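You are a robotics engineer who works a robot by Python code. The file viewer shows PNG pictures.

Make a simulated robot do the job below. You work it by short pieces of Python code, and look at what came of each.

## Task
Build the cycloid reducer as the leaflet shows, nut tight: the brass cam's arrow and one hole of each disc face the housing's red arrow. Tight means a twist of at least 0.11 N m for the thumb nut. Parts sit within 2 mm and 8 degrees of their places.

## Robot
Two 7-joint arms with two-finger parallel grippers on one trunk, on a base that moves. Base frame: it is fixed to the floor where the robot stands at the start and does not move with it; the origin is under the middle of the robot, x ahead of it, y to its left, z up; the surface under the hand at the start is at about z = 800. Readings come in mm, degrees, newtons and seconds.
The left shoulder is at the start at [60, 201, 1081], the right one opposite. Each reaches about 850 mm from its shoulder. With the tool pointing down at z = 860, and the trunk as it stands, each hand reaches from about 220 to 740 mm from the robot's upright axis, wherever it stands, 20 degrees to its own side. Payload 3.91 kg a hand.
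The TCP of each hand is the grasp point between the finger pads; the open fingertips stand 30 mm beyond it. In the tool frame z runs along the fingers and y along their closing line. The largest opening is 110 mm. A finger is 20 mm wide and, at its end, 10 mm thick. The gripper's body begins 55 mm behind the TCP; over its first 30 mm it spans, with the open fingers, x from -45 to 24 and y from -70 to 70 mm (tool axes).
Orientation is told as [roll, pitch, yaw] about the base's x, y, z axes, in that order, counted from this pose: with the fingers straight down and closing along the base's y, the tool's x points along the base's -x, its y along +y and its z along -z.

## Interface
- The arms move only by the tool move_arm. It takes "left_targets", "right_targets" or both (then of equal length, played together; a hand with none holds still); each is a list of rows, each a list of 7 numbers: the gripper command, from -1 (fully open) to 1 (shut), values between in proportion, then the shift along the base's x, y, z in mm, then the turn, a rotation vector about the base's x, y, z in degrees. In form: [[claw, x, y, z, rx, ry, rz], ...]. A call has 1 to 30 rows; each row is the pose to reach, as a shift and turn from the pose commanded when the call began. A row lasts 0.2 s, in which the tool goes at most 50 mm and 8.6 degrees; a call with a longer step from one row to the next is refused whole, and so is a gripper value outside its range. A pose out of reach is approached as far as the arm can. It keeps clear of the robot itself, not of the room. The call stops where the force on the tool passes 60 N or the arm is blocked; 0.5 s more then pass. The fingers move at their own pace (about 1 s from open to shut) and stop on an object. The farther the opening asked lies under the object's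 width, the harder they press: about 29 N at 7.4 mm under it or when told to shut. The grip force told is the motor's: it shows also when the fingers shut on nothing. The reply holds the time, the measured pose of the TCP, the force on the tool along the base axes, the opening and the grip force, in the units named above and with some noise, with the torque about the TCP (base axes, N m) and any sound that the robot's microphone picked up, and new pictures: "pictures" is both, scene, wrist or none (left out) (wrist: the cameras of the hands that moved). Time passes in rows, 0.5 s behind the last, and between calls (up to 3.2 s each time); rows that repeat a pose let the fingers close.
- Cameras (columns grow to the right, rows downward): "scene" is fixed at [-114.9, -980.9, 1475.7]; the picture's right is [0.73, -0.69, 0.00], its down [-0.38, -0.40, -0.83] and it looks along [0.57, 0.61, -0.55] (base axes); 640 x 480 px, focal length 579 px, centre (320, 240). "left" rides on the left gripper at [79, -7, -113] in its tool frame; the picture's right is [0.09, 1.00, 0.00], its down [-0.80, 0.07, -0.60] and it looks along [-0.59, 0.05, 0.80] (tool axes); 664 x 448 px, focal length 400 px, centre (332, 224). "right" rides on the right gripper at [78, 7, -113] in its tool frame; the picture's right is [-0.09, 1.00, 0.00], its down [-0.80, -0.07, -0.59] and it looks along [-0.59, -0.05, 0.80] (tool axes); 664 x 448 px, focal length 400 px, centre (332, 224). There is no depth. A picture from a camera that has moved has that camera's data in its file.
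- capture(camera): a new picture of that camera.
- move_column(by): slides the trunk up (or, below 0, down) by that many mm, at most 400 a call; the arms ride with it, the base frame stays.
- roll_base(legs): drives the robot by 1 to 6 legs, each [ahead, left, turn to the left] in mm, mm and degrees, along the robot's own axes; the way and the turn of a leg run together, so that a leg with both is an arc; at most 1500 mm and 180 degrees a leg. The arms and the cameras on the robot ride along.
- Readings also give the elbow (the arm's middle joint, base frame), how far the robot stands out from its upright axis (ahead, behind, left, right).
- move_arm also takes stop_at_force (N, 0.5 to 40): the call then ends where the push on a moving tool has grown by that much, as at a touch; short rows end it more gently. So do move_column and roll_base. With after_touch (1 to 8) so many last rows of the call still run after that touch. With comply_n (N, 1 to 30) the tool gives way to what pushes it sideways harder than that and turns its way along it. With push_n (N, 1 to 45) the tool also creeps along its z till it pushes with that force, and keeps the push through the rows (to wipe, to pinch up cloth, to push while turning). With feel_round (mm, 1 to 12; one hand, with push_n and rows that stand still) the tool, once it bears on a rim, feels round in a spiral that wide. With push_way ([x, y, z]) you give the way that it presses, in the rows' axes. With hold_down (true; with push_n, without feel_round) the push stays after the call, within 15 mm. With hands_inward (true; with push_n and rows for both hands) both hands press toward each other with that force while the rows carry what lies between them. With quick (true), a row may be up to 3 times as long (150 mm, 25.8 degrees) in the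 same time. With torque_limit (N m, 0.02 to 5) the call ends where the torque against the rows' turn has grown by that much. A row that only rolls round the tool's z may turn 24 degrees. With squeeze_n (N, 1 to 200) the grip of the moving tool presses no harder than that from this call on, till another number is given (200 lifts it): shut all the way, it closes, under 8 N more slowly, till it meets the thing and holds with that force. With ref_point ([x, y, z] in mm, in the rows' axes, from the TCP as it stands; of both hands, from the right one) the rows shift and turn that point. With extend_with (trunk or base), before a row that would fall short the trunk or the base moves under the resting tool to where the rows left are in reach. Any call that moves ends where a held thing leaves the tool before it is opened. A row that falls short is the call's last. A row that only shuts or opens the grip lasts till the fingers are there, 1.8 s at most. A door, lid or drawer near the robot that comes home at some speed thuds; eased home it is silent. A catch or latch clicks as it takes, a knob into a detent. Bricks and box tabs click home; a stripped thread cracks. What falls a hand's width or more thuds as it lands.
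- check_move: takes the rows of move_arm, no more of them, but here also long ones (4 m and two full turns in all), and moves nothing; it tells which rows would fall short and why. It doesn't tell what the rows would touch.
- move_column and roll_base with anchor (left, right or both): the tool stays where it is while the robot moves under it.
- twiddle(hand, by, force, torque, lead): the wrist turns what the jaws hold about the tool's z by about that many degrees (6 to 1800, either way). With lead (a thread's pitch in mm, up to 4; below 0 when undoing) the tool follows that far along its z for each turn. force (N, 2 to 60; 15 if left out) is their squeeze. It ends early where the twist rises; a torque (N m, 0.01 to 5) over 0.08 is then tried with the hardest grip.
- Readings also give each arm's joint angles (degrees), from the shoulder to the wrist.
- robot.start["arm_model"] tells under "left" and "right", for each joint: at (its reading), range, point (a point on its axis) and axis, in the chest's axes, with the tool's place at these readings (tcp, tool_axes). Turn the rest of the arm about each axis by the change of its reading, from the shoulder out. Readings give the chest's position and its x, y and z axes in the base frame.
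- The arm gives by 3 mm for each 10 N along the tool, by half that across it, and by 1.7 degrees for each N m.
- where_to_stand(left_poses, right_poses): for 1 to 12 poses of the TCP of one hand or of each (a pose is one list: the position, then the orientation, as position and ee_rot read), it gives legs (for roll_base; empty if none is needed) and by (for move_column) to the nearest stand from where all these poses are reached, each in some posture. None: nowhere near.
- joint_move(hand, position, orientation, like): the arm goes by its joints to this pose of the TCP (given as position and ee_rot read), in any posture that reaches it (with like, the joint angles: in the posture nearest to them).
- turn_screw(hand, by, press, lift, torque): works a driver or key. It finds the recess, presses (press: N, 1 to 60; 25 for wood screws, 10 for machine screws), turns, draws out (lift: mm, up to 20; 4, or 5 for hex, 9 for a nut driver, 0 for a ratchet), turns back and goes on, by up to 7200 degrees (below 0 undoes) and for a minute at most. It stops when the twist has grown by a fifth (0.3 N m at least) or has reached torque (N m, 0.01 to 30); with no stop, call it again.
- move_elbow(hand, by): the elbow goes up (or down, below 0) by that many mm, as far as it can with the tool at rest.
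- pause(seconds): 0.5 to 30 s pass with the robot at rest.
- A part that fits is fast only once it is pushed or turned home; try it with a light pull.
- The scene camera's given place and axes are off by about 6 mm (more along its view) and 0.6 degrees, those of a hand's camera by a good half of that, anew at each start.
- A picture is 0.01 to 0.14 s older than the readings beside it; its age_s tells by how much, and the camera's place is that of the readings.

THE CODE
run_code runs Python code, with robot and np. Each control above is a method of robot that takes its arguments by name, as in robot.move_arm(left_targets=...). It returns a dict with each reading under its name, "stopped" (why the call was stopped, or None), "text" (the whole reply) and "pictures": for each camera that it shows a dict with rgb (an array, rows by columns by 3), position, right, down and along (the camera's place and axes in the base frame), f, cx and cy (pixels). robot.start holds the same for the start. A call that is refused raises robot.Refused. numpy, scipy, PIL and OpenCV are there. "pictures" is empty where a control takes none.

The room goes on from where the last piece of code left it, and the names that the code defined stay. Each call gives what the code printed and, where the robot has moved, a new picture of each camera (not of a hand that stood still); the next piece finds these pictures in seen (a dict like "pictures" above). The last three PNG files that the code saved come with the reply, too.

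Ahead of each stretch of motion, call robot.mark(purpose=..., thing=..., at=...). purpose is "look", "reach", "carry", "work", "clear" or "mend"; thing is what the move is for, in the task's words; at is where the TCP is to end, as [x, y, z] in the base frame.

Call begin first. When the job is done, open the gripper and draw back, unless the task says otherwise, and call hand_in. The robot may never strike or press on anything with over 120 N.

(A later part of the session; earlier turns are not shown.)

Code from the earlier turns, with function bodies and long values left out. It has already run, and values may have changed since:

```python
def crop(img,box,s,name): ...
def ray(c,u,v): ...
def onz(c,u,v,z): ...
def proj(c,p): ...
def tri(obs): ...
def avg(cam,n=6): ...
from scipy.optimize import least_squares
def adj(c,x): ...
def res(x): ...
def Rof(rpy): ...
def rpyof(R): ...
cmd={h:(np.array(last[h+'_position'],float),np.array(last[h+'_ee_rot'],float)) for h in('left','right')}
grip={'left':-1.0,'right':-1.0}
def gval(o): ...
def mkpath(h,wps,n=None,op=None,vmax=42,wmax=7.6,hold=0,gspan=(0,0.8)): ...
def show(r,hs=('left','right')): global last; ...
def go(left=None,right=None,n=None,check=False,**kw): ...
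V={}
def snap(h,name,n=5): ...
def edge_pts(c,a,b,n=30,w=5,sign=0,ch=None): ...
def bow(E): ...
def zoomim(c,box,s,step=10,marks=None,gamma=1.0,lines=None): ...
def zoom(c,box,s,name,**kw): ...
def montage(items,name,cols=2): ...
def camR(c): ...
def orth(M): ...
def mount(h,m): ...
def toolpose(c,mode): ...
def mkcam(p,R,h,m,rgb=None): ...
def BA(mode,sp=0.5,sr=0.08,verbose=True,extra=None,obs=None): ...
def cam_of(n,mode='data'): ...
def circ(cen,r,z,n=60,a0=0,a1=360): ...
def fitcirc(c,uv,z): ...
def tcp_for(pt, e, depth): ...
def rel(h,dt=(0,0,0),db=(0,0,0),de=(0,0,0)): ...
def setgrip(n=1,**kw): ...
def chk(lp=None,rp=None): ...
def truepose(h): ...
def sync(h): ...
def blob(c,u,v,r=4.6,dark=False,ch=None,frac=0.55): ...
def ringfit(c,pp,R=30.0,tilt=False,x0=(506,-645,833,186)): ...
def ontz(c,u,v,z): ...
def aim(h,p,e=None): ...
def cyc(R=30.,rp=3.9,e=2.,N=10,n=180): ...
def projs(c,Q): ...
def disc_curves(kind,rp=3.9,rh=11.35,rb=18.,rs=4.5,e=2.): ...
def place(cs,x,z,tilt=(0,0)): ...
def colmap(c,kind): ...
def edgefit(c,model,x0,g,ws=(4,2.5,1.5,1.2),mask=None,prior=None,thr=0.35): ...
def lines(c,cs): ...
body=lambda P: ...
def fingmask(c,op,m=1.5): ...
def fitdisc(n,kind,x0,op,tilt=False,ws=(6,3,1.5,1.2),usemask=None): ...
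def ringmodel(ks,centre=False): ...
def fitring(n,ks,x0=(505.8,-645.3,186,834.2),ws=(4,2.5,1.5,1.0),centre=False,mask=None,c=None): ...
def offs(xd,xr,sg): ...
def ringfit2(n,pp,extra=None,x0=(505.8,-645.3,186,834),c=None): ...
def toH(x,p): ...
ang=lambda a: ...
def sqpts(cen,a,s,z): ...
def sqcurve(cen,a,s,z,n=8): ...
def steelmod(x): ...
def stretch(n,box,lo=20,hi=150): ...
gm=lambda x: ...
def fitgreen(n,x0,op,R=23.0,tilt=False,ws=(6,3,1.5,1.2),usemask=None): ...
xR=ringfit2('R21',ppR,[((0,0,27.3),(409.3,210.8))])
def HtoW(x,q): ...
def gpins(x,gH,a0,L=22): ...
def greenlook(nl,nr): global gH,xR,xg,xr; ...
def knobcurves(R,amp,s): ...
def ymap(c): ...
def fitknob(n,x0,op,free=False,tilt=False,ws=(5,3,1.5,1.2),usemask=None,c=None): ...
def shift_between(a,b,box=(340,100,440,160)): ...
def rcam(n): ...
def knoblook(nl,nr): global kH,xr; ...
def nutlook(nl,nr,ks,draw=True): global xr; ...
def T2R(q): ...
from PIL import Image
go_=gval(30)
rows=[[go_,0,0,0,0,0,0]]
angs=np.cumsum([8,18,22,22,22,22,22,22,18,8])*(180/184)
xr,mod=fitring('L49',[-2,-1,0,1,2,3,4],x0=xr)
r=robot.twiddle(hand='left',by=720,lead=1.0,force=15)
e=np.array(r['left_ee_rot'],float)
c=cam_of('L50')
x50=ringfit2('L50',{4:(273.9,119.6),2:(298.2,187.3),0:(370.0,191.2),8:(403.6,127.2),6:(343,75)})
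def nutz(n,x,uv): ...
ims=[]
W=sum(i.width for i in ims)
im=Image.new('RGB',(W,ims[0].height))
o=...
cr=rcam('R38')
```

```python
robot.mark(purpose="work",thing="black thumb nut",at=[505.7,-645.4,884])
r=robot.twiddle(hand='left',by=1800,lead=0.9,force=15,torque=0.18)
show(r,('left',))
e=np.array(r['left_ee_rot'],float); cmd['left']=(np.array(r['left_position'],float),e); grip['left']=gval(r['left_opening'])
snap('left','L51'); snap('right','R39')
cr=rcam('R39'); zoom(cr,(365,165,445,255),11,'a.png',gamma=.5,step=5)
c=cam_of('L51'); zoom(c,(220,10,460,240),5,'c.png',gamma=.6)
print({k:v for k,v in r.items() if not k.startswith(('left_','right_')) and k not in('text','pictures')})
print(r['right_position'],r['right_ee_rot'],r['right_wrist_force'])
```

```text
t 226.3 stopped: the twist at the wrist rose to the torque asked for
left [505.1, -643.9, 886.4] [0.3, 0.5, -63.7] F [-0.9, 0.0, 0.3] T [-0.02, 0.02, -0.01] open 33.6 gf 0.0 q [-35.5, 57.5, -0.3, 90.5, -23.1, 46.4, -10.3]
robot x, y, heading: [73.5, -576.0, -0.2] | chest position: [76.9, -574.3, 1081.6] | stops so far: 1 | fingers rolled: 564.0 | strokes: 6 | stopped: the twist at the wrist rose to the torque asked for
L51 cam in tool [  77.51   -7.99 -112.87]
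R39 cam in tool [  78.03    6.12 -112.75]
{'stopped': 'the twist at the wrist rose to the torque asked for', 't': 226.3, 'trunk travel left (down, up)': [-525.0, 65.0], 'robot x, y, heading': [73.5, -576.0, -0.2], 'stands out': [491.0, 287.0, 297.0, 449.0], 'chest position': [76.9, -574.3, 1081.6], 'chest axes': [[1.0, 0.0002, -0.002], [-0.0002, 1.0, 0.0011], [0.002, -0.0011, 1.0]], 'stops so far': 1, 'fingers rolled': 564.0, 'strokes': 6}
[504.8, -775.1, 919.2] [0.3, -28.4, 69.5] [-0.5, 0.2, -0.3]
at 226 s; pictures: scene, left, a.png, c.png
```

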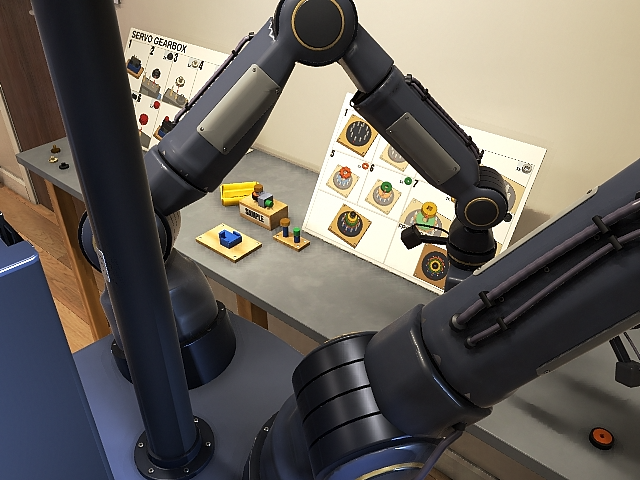

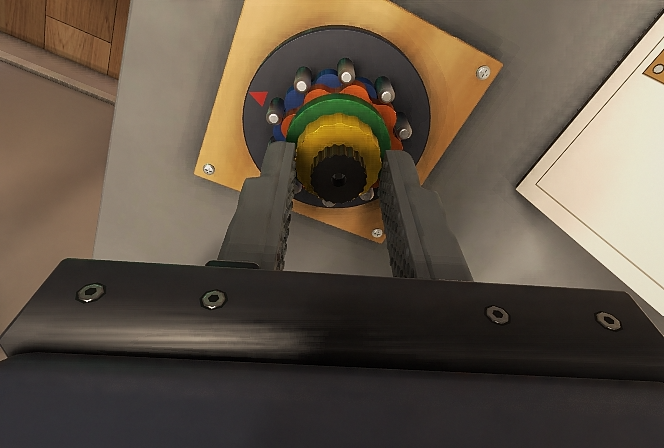

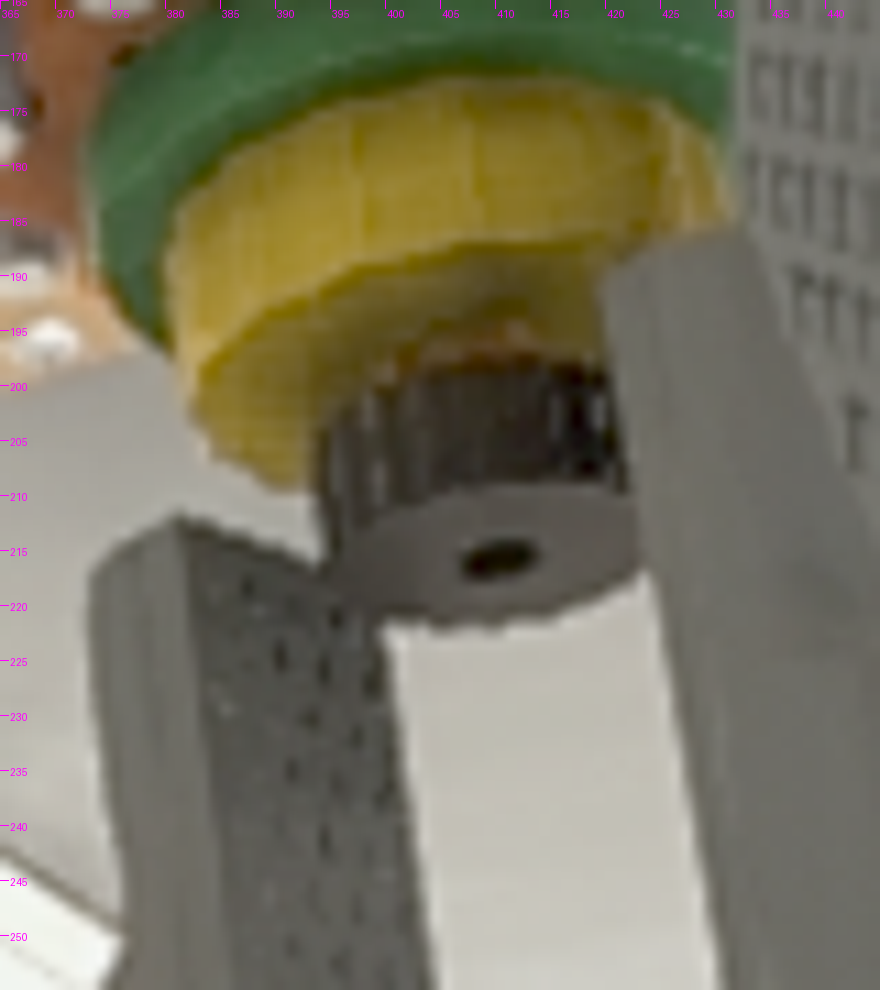

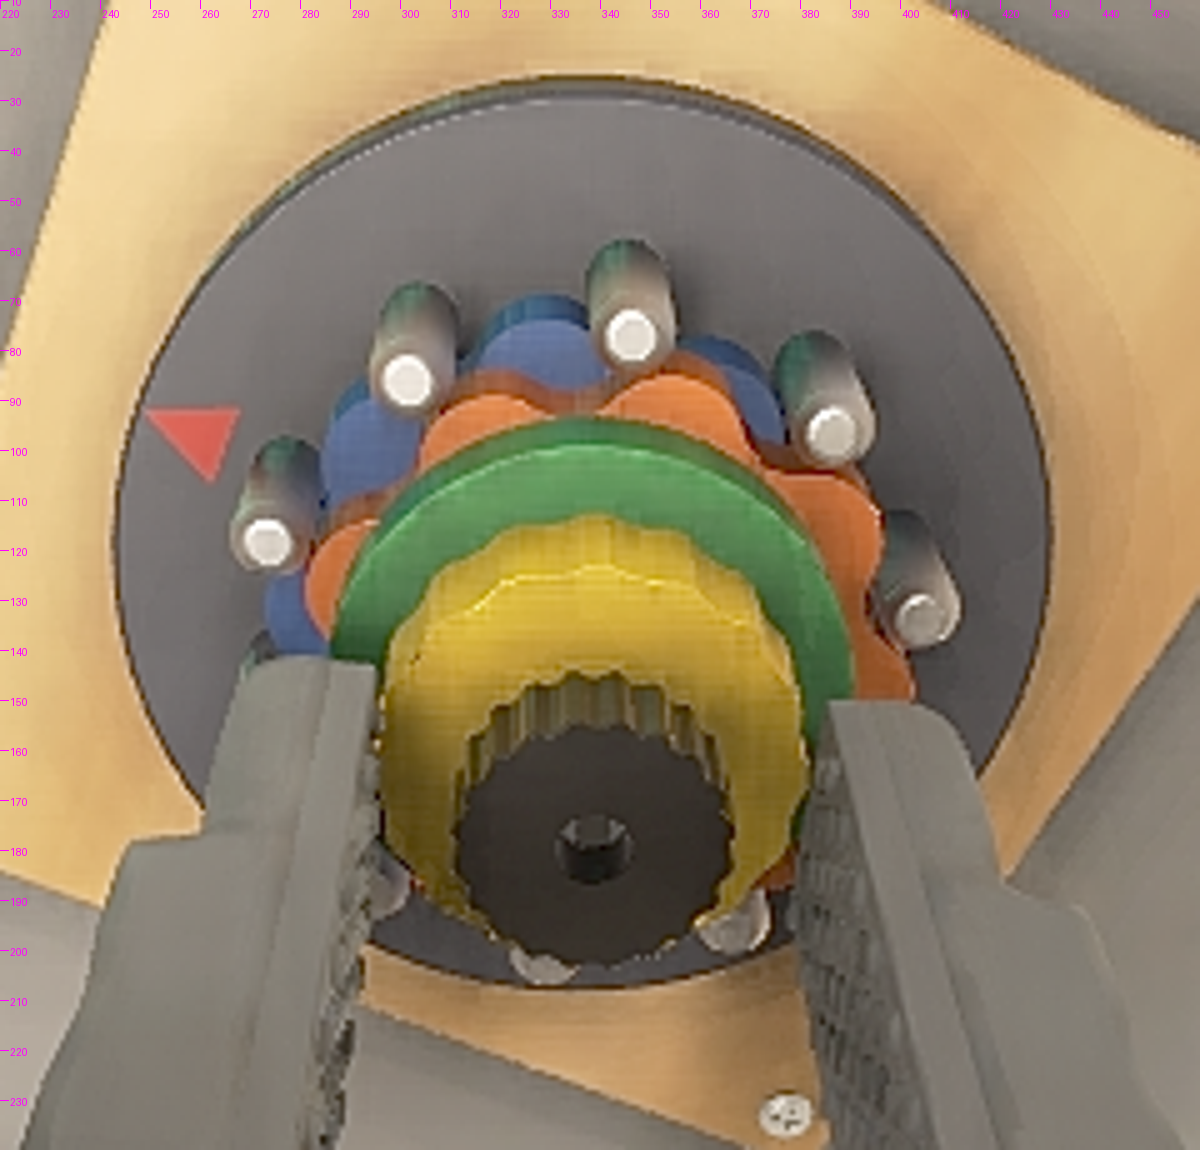

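```python
c=cam_of('L51'); xr,mod=fitring('L51',[0,1,2,3,4],x0=xr)
nutz('L51',xr,(338.6,179.7))
cr=rcam('R39')
s=least_squares(lambda z:proj(cr,np.array([xR[0],xR[1],xR[3]+z[0]]))-(410.4,215.7),[31.]); print('side: nut top',s.x,s.fun)
zt=s.x[0]
zoom(cr,(385,185,430,228),22,'a.png',gamma=.45,step=5,lines=lines(cr,[circ(xR[:2],10.8,xR[3]+zt),circ(xR[:2],10.8,xR[3]+zt-9),circ(xR[:2],17,xR[3]+17.8)]))
zoom(cr,(385,185,430,228),22,'b.png',gamma=.45,step=5)
for n,v in V.items():
    if 'p' in v: print(n,np.round(v['p']),np.round(v['e']),v['op'])
    else: print(n)
```

```text
L51 ring [ 504.66 -645.43  186.05  833.65    1.98    1.6 ] rms 0.18 86 in tool [-0.56 -0.18 52.59]
L51 nut top over ring tops [30.88] [-0.44  0.02]
side: nut top [30.91] [ 0.23 -0.04]
L0 [ 478.  137. 1080.] [-0.  0.  0.] 109.9
R0 [ 363. -256. 1165.] [-0. -0. -0.] 109.9
L1 [446. 237. 961.] [ 0.  0. 62.] 59.8
R1 [ 646. -100. 1009.] [ -0. -12. -84.] 59.6
L2 [447. 238. 877.] [  0.  -0. 124.] 32.0
R2 [ 668. -140.  856.] [ -0. -10. -84.] 41.8
L3 [447. 238. 848.] [ -0.  -0. 126.] 24.0
R3 [ 668. -146.  832.] [  0. -10. -84.] 33.4
L4 [447. 238. 849.] [ -0.   0. 126.] 9.6
R4 [ 668. -146.  832.] [  0. -10. -84.] 20.8
L5 [ 441.    3. 1001.] [ 0. -0.  6.] 9.6
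R5 [ 421. -370. 1033.] [ -0. -10. -46.] 20.8
L6 [ 514. -571. 1001.] [ 0. -0.  6.] 9.6
R6 [ 496. -945. 1031.] [ -0. -10. -46.] 20.8
L7 [ 514. -645.  931.] [ 0. -0.  6.] 9.6
L8 [ 505. -644.  914.] [ 0. -0.  6.] 9.6
L9 [ 505. -645.  866.] [0. 0. 6.] 9.6
L10 [ 502. -790.  872.] [  0.   0. -25.] 71.5
L11 [ 500. -788.  835.] [  0.   0. -24.] 64.6
L12 [ 500. -788.  835.] [  0.   0. -24.] 53.6
L13 [ 505. -644.  904.] [ 0.  0. -4.] 53.6
L14 [ 505. -644.  865.] [-0.  0. -4.] 53.6
L15 [ 503. -644.  866.] [ 0.  0. -4.] 62.7
L16 [ 503. -644.  866.] [ 0.  0. -4.] 62.7
L17 [ 505. -644.  855.] [ 0.  0. 29.] 18.3
R7 [ 496. -944. 1031.] [ -0. -10. -46.] 20.8
R8 [ 505. -641.  915.] [  0. -10. -49.] 20.8
L18 [ 513. -437.  904.] [-0.  0.  0.] 72.0
R9 [ 504. -641.  885.] [ -0. -10. -48.] 20.8
R10 [ 505. -641.  885.] [ -0. -10. -48.] 20.8
R11 [ 504. -641.  883.] [ -0. -10. -48.] 20.8
R12 [ 504. -641.  882.] [ -0. -10. -48.] 20.5
R12b [ 504. -641.  882.] [ -0. -10. -48.] 20.5
R13 [ 505. -643.  856.] [ -0. -10. -48.] 20.6
L19 [ 513. -473.  847.] [-1.  0.  0.] 66.5
R14 [ 505. -775.  919.] [  0. -28.  70.] 78.6
R15 [ 505. -775.  919.] [  0. -28.  70.] 78.6
L20 [ 514. -474.  848.] [-0.  0.  0.] 66.5
L21 [ 514. -473.  834.] [-0. -0.  1.] 66.5
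L22 [ 515. -472.  834.] [-0.  0.  0.] 53.7
L23 [ 507. -644.  905.] [ 0.  0. 36.] 53.7
R16 [ 504. -775.  920.] [  0. -28.  70.] 78.6
L24 [ 508. -645.  866.] [ 0.  0. 36.] 53.7
R17 [ 504. -775.  920.] [  0. -28.  70.] 78.6
L25 [ 508. -644.  865.] [ 0.  0. 36.] 53.7
R18 [ 504. -775.  920.] [  0. -28.  70.] 78.6
L26 [ 508. -644.  865.] [ 0.  0. 36.] 62.4
R19 [ 504. -776.  920.] [  0. -28.  70.] 78.6
L27 [416. 110. 875.] [ 0. -0. 75.] 60.3
R20 [ 505. -775.  920.] [  0. -28.  70.] 78.6
L28 [416. 111. 848.] [ 0.  0. 75.] 55.4
L29 [416. 110. 848.] [ 0. -0. 75.] 44.7
L30 [ 507. -645.  918.] [-0.  0.  7.] 44.7
R21 [ 505. -776.  918.] [  0. -28.  70.] 78.6
L31 [ 505. -645.  888.] [-0.  0.  8.] 44.7
R22 [ 505. -776.  919.] [  0. -28.  70.] 78.6
L32 [ 507. -645.  866.] [-0.  0.  8.] 44.7
R23 [ 505. -776.  919.] [  0. -28.  70.] 78.6
L33 [ 507. -644.  865.] [0. 0. 8.] 53.5
R24 [ 505. -776.  919.] [  0. -28.  70.] 78.6
L34 [ 448. -354.  865.] [ -0.  -0. -17.] 51.0
R25 [ 505. -774.  918.] [  0. -28.  70.] 78.6
L35 [ 449. -352.  832.] [ 0.  0. -3.] 44.7
L36 [ 448. -352.  834.] [ 0.  0. -3.] 34.2
L37 [ 507. -644.  908.] [ 0. -0. 17.] 34.2
R26 [ 505. -775.  919.] [  0. -28.  70.] 78.6
L38 [ 508. -644.  886.] [ 0.  0. 17.] 34.2
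R27 [ 505. -775.  919.] [  0. -28.  70.] 78.6
L39 [ 506. -644.  886.] [ 0.  0. 17.] 34.2
R28 [ 505. -775.  918.] [  0. -28.  70.] 78.6
L40 [ 506. -644.  885.] [ 0.  0. 17.] 34.2
R29 [ 505. -775.  919.] [  0. -28.  70.] 78.6
L41 [ 507. -643.  874.] [ 0.  0. 17.] 34.2
R30 [ 505. -775.  919.] [  0. -28.  70.] 78.6
R31 [ 505. -775.  919.] [  0. -28.  70.] 78.6
L42 [434.   4. 862.] [-0. -0. 10.] 34.0
R32 [ 506. -774.  920.] [  0. -28.  70.] 78.6
L43 [434.   4. 832.] [-0.  0. 10.] 31.2
L44 [435.   4. 832.] [-0.  0. 10.] 20.4
L45 [ 505. -643.  902.] [ -0.  -0. -40.] 20.4
R33 [ 505. -775.  919.] [  0. -28.  70.] 78.6
R33b [ 505. -775.  919.] [  0. -28.  70.] 78.6
L46 [ 505. -643.  902.] [ -0.  -0. -40.] 20.4
R34 [ 505. -775.  919.] [  0. -28.  70.] 78.6
L47 [ 505. -644.  889.] [ -0.  -0. -40.] 20.4
R35 [ 505. -775.  919.] [  0. -28.  70.] 78.6
L48 [ 504. -644.  888.] [  0.   0. 150.] 20.4
R36 [ 505. -775.  919.] [  0. -28.  70.] 78.6
L49 [ 505. -645.  890.] [ -0.  -0. -30.] 30.3
R37 [ 505. -775.  919.] [  0. -28.  70.] 78.6
L50 [ 505. -645.  888.] [ -0.   0. 149.] 32.6
R38 [ 505. -775.  919.] [  0. -28.  70.] 78.6
L51 [ 505. -644.  886.] [  0.   0. -64.] 33.6
R39 [ 505. -775.  919.] [  0. -28.  70.] 78.6
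at 226 s; pictures: a.png, b.png
```

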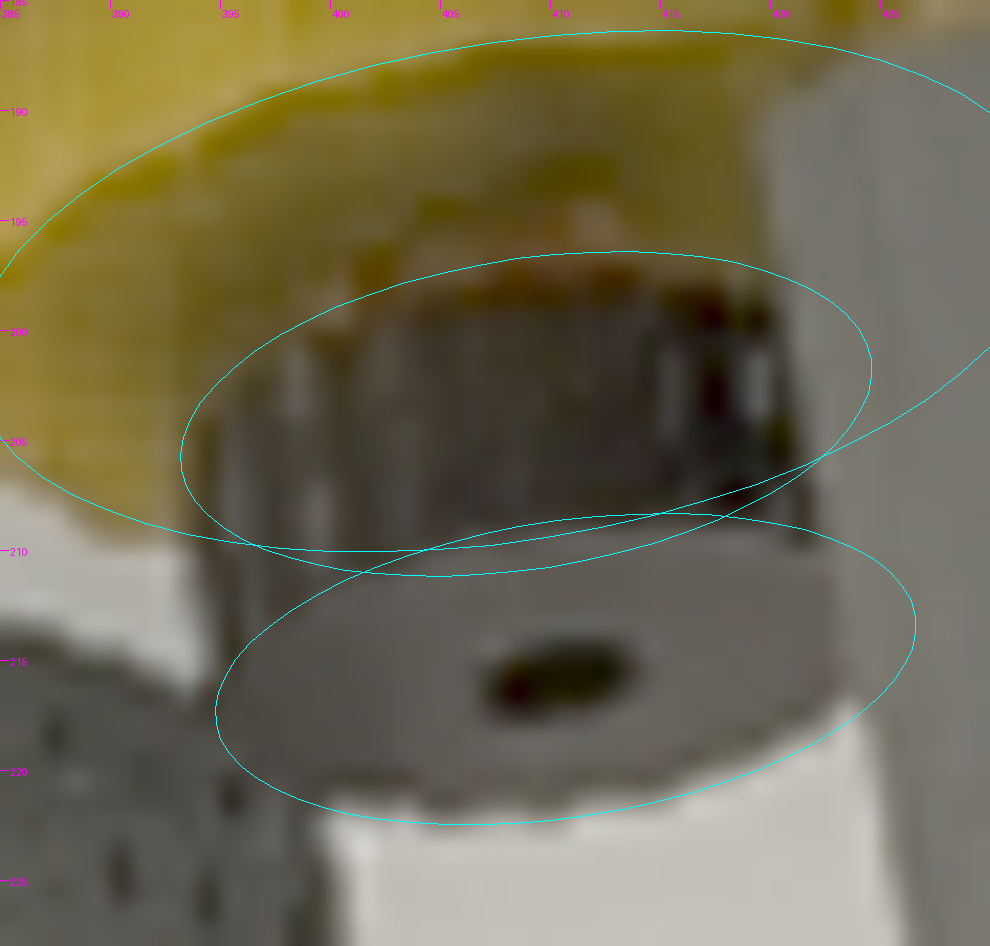

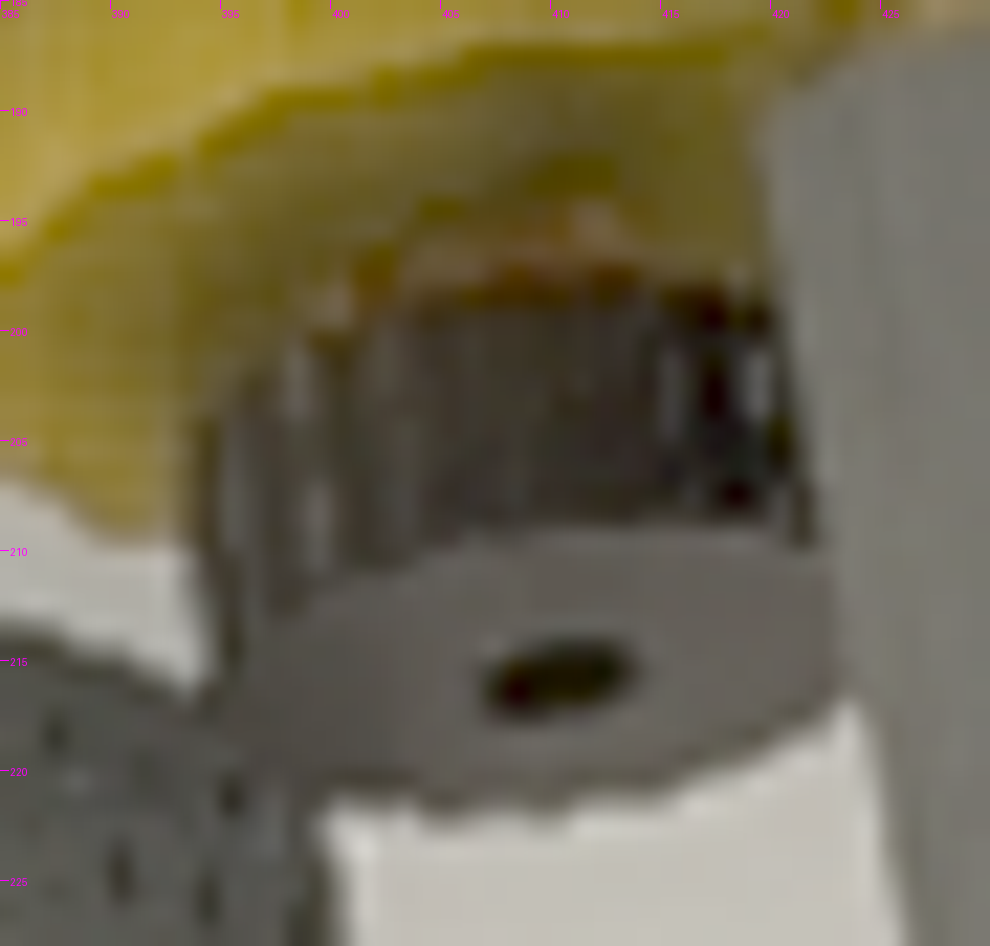

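```python
import os
print([f for f in os.listdir('.')])
ims=[zoomim(cam_of('L42'),(295,115,385,205),7,gamma=.5,step=10),zoomim(cam_of('L43'),(295,125,385,215),7,gamma=.5,step=10)]
im=Image.new('RGB',(sum(i.width for i in ims),ims[0].height)); o=0
for i in ims: im.paste(i,(o,0)); o+=i.width
im.save('a.png')
ns=['L0','R0','R1','L5','L6','L18','L19','L34','L42']
im=Image.new('RGB',(664*3,448*3))
for i,n in enumerate(ns): im.paste(Image.fromarray(np.clip(V[n]['rgb'],0,255).astype('uint8')),(664*(i%3),448*(i//3)))
im.save('b.png')
Image.fromarray(robot.start['pictures']['scene']['rgb']).resize((1280,960),Image.LANCZOS).save('c.png')
```

```text
['l1.png', 'now.json', '.link', 'r1.png', 'leaf.png', '.new', 'left_f.png', 'a.png', 'g.png', '.mark', 'c.png', 'V.pkl', '.shown', 's2.png', 'printed.txt', 'left.png', 'r2.png', 'pics', 'b.png', 'right.png', 'right_f.png']
at 226 s; pictures: a.png, b.png, c.png
```

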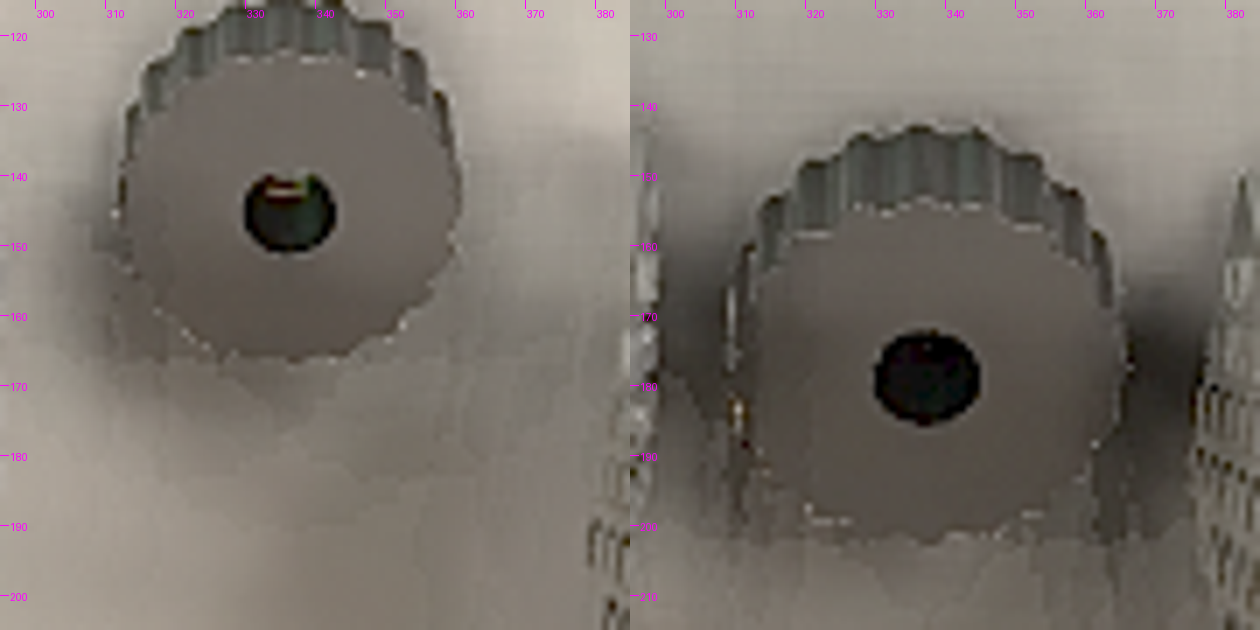

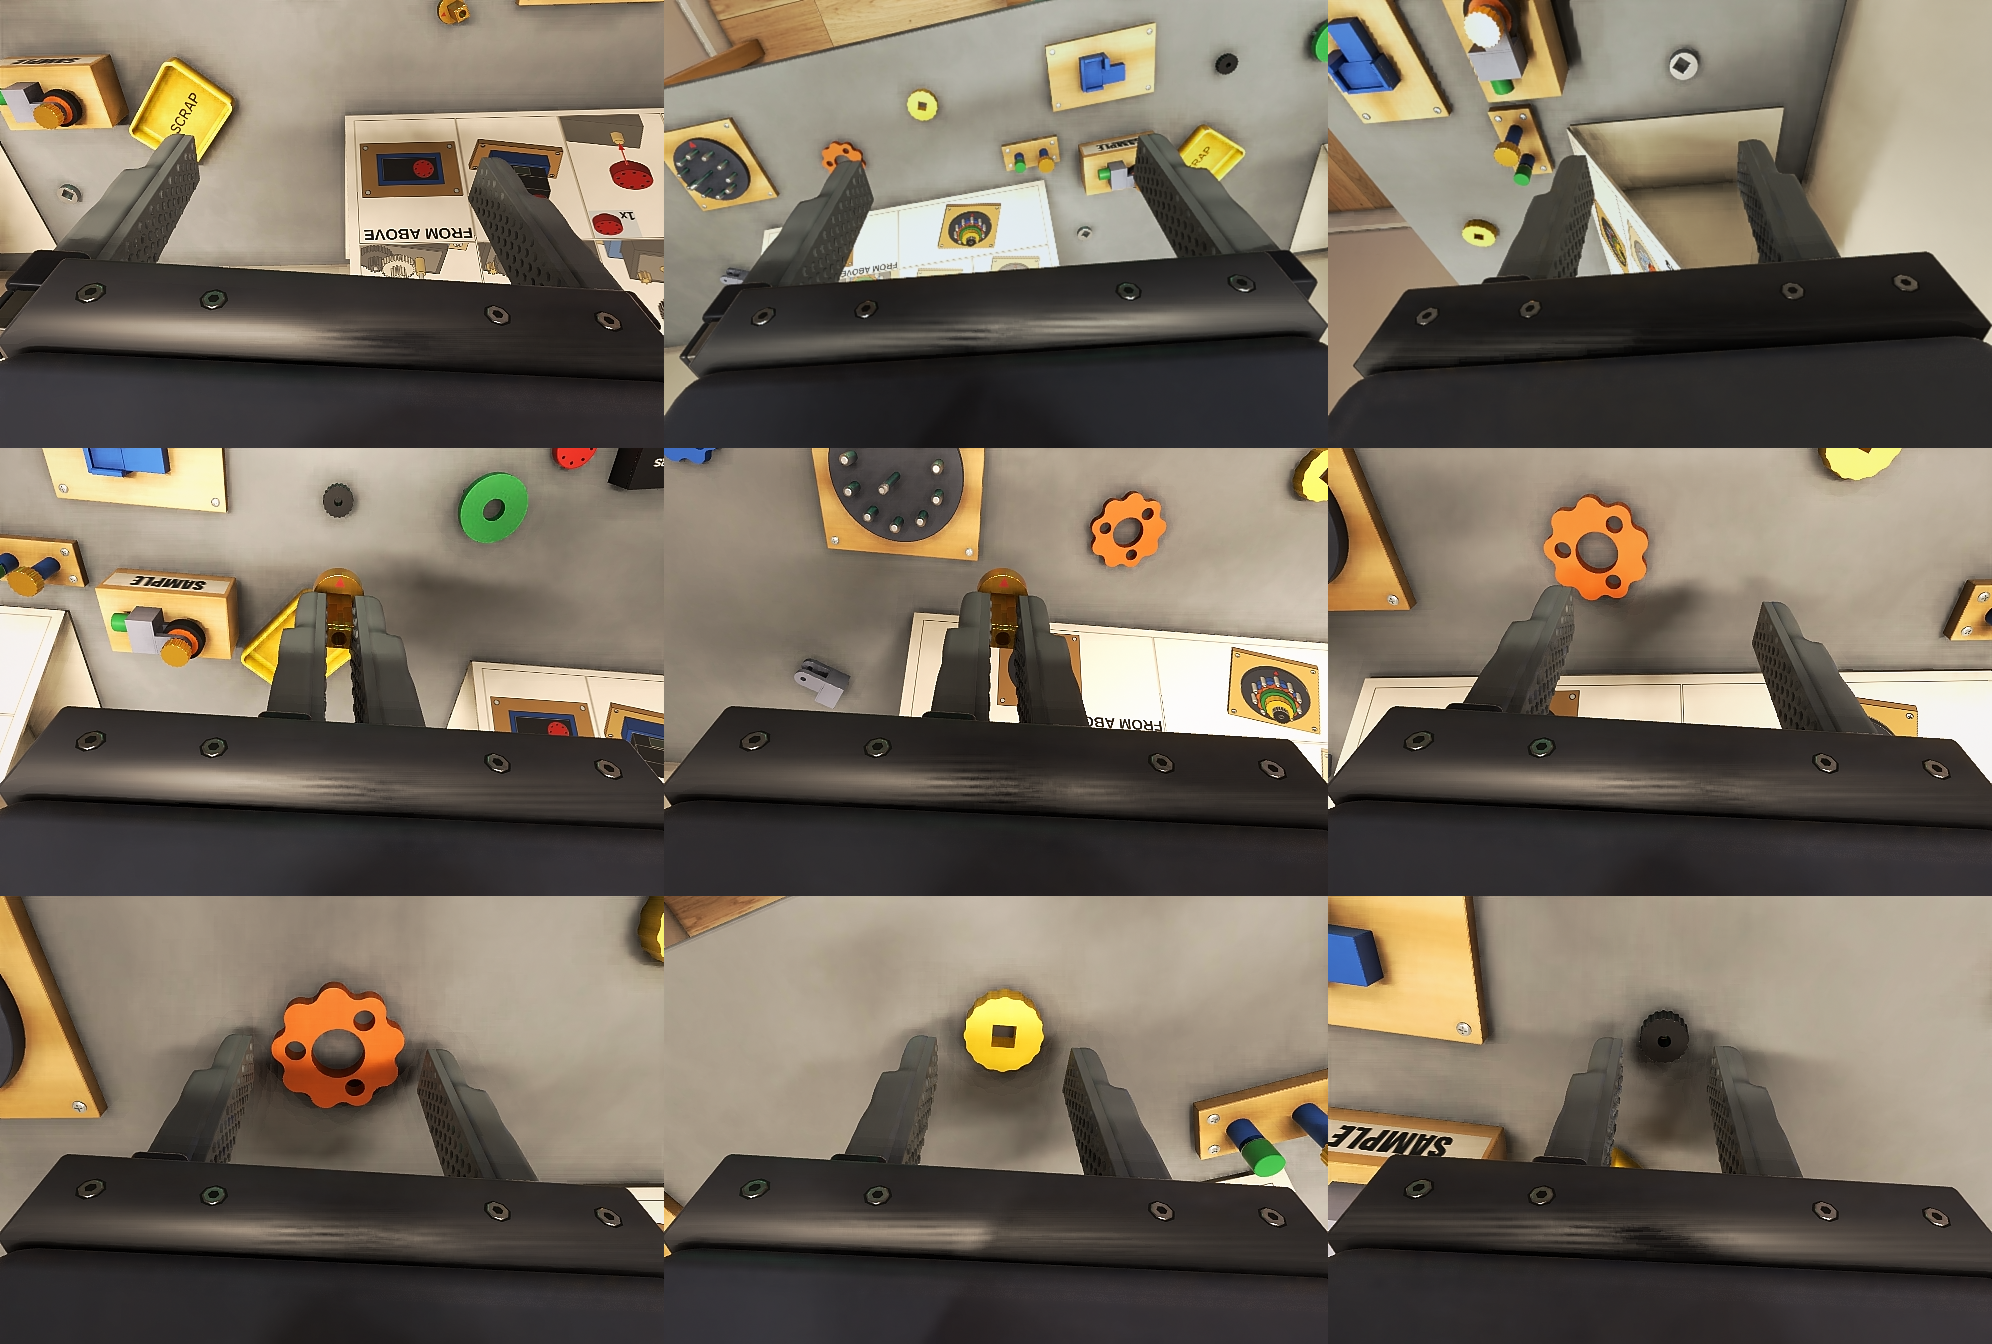

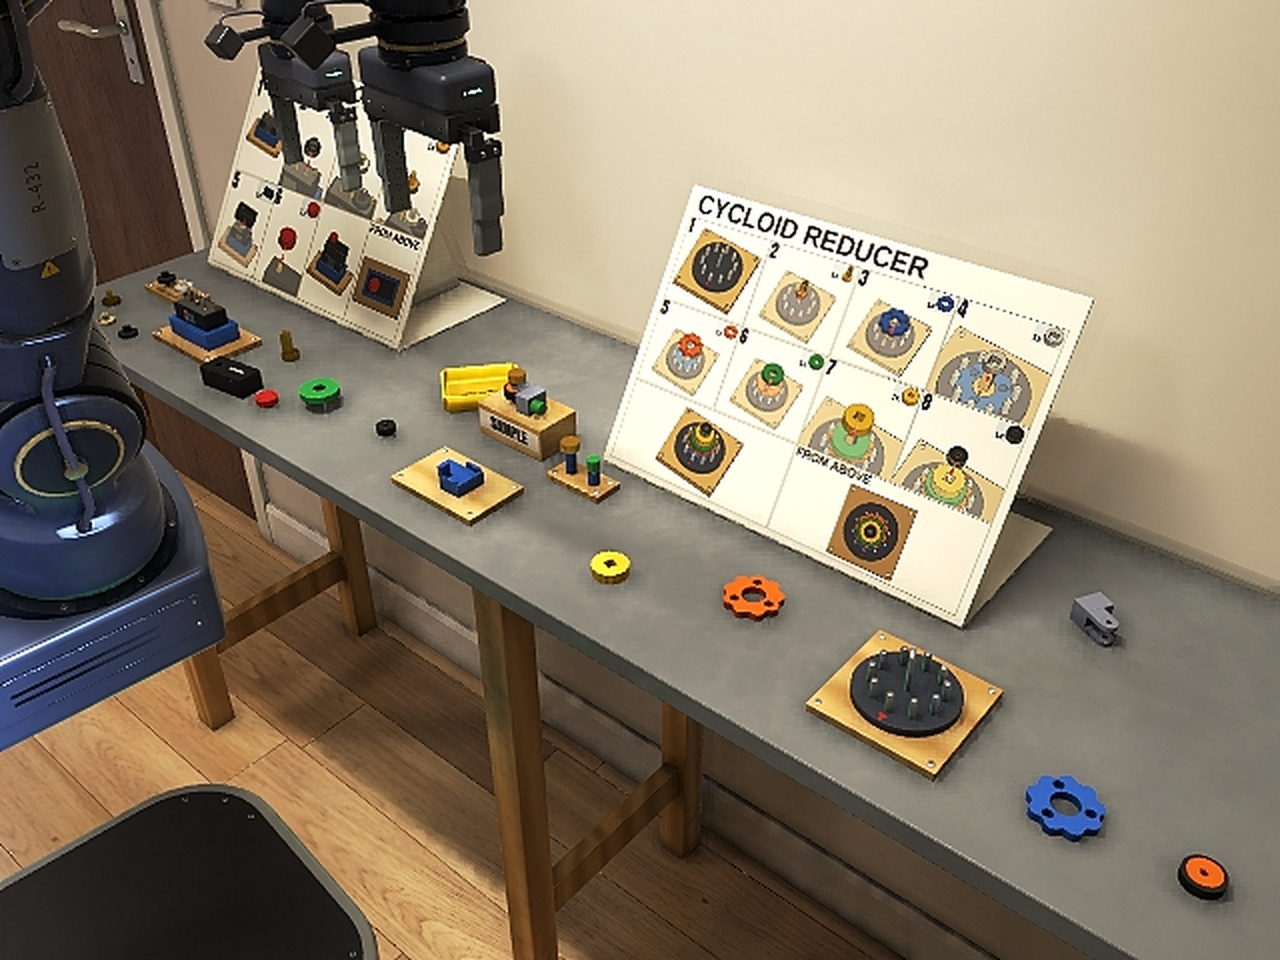

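```python
zoom(cam_of('L6'),(555,190,664,300),10,'a.png',gamma=.8,step=10)
Image.open('leaf.png').save('b.png')
cr=rcam('R39')
zoom(cr,(392,188,424,208),32,'c.png',gamma=.45,step=2,lines=lines(cr,[circ(xR[:2],4,xR[3]+18.3),circ(xR[:2],6,xR[3]+18.3),circ(xR[:2],10.6,xR[3]+22.6)]))
print(len(os.listdir('pics')),sorted(os.listdir('pics'))[:10])
```

```text
1430 ['000_left.json', '000_left.png', '000_right.json', '000_right.png', '000_scene.json', '000_scene.png', '001_left.json', '001_left.png', '001_right.json', '001_right.png']
at 226 s; pictures: a.png, b.png, c.png
```

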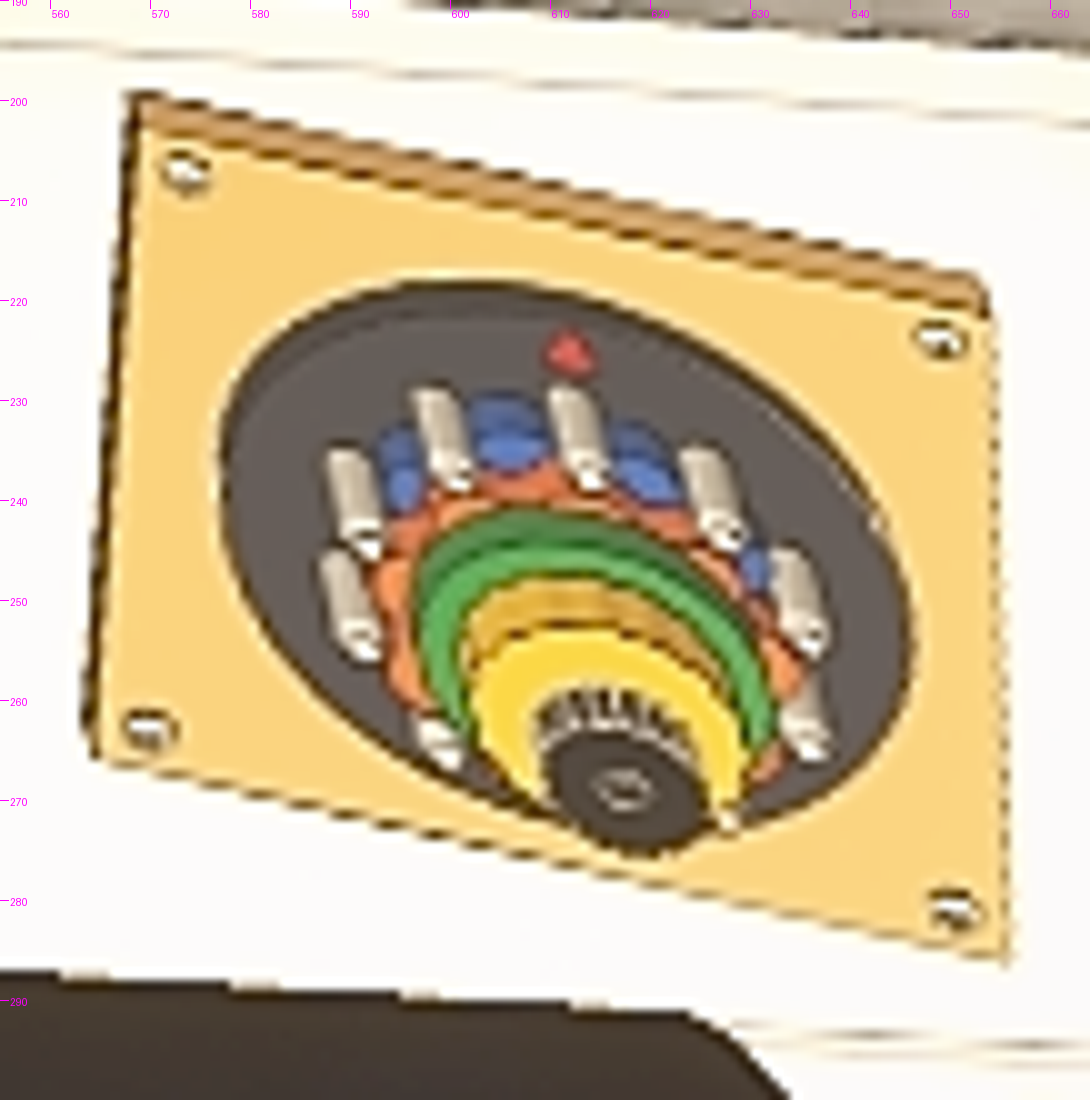

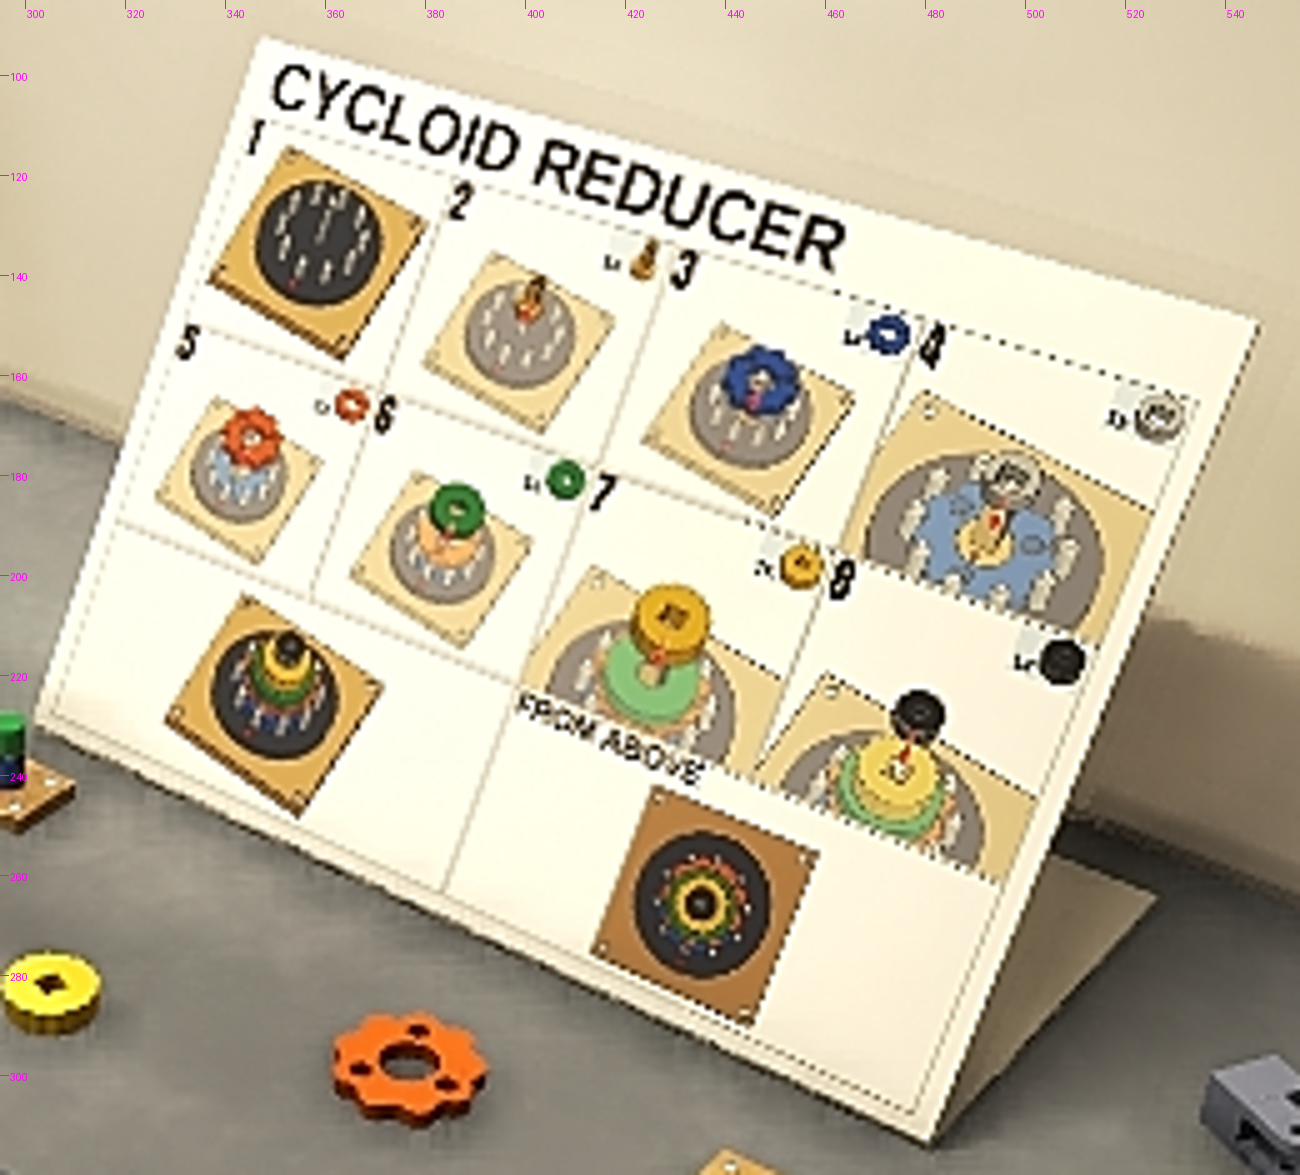

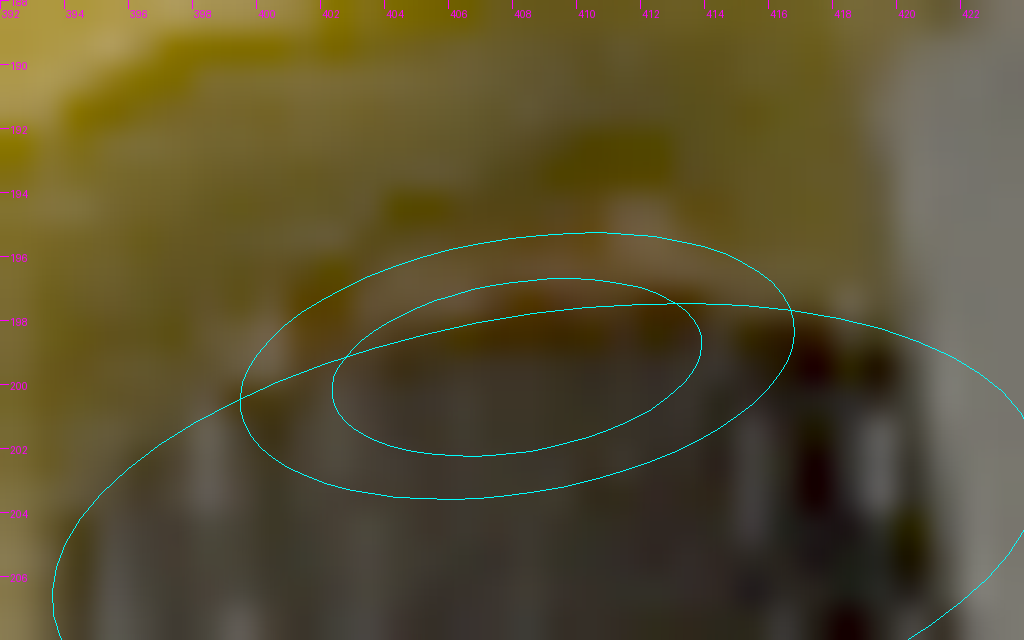

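```python
c6=cam_of('L6')
def zp(a,b): return (555+a/10,190+b/10)
tops={0:zp(592,478),-1:zp(459,478),-2:zp(369,543),-3:zp(366,645),-4:zp(450,757),1:zp(727,535),2:zp(813,641),3:zp(815,748),4:zp(728,822)}
bases={0:zp(572,398),-1:zp(436,400),-2:zp(350,462),-3:zp(342,565),1:zp(703,462),2:zp(793,562)}
def PP(k,z): a=np.radians(36*k); return [30*np.cos(a),30*np.sin(a),z,1]
X=np.array([PP(k,0) for k in tops]+[PP(k,-18) for k in bases]); U=np.array(list(tops.values())+list(bases.values()))
A=np.linalg.lstsq(X,U,rcond=None)[0]; print('res',np.round(np.abs(X@A-U).max(),2),'per mm of height',A[2])
d=np.array(zp(625,790))-A[3]; print('nut top (affine)',d@A[2]/(A[2]@A[2]))
def C(r,z): t=np.linspace(0,2*np.pi,60); return np.c_[r*np.cos(t),r*np.sin(t),np.full(60,z),np.ones(60)]@A
from PIL import ImageDraw
im=Image.fromarray(np.clip(c6['rgb'],0,255).astype('uint8')).crop((585,228,645,283)).resize((60*18,55*18),Image.BICUBIC); D=ImageDraw.Draw(im)
for r_,z_,col in((23,6.4,'cyan'),(17,17.8,'cyan'),(10.8,30.9,'cyan'),(10.8,26.4,'magenta')):
    Q=(C(r_,z_)-[585,228])*18; D.line([tuple(q) for q in Q],fill=col)
im.save('a.png')
ims=[zoomim(rcam(n),(378,168,425,205),13,gamma=.55,step=5) for n in('R34','R39')]
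im=Image.new('RGB',(sum(i.width for i in ims),ims[0].height)); o=0
for i in ims: im.paste(i,(o,0)); o+=i.width
im.save('b.png')
```

```text
res 0.6 per mm of height [0.12 0.44]
nut top (affine) 32.05960506769425
at 226 s; pictures: a.png, b.png
```

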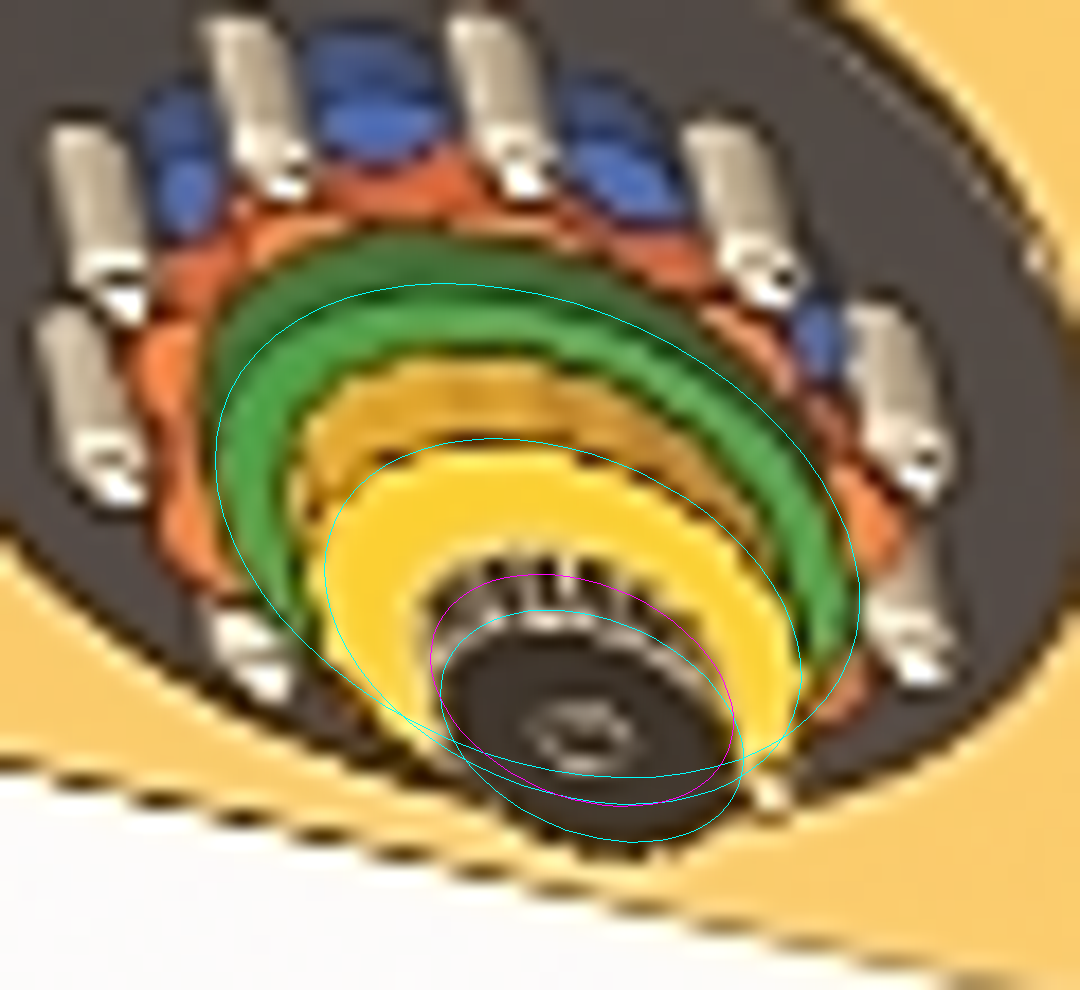

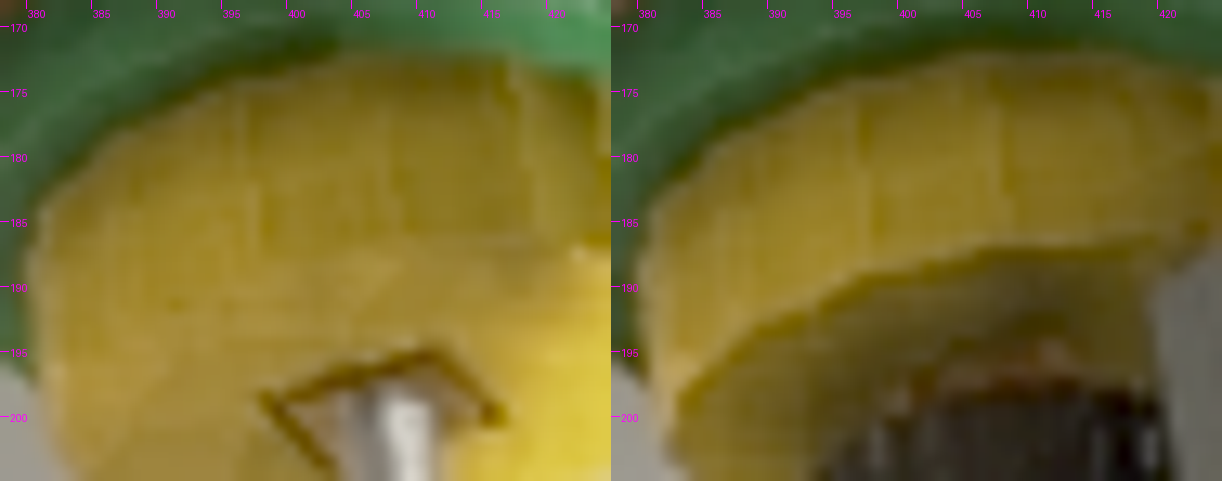

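```python
robot.mark(purpose="clear",thing="black thumb nut",at=[484,-600,990])
p0,e0=cmd['left']
r=go(left=dict(wps=[(p0+[0,0,28],e0),((484,-600,990),(0,0,e0[2]))],op=80,vmax=25,gspan=(0.1,0.9)))
snap('left','L52'); snap('right','R40')
c=cam_of('L52'); zoom(c,(255,70,415,230),7,'c.png',gamma=.7)
zoom(rcam('R40'),(335,100,445,235),8,'a.png',gamma=.55,step=10)
print(r['right_position'],r['right_wrist_force'],r['right_elbow'],r['left_elbow'])
```

```text
t 228.4 stopped: None
left [484.7, -600.3, 989.9] [0.0, -0.2, -63.9] F [-0.3, 0.3, -0.8] T [0.0, 0.02, 0.03] open 82.5 gf 0.1 q [-34.7, 39.9, 1.8, 97.4, -20.8, 56.5, -13.9]
left joints allow a turn about the tool's z of: [180.0, -250.0] | robot x, y, heading: [73.5, -576.0, -0.2] | chest position: [76.7, -574.0, 1081.6] | stops so far: 1
left err [ 0.7 -0.3 -0.1] [ 0.  -0.2 -0.2]
L52 cam in tool [  77.98   -8.15 -113.97]
R40 cam in tool [  78.04    6.02 -112.65]
[504.8, -774.9, 919.3] [0.5, 0.3, -0.7] [280.8, -946.2, 1334.3] [313.1, -400.6, 1363.9]
at 228 s; pictures: scene, left, c.png, a.png
```

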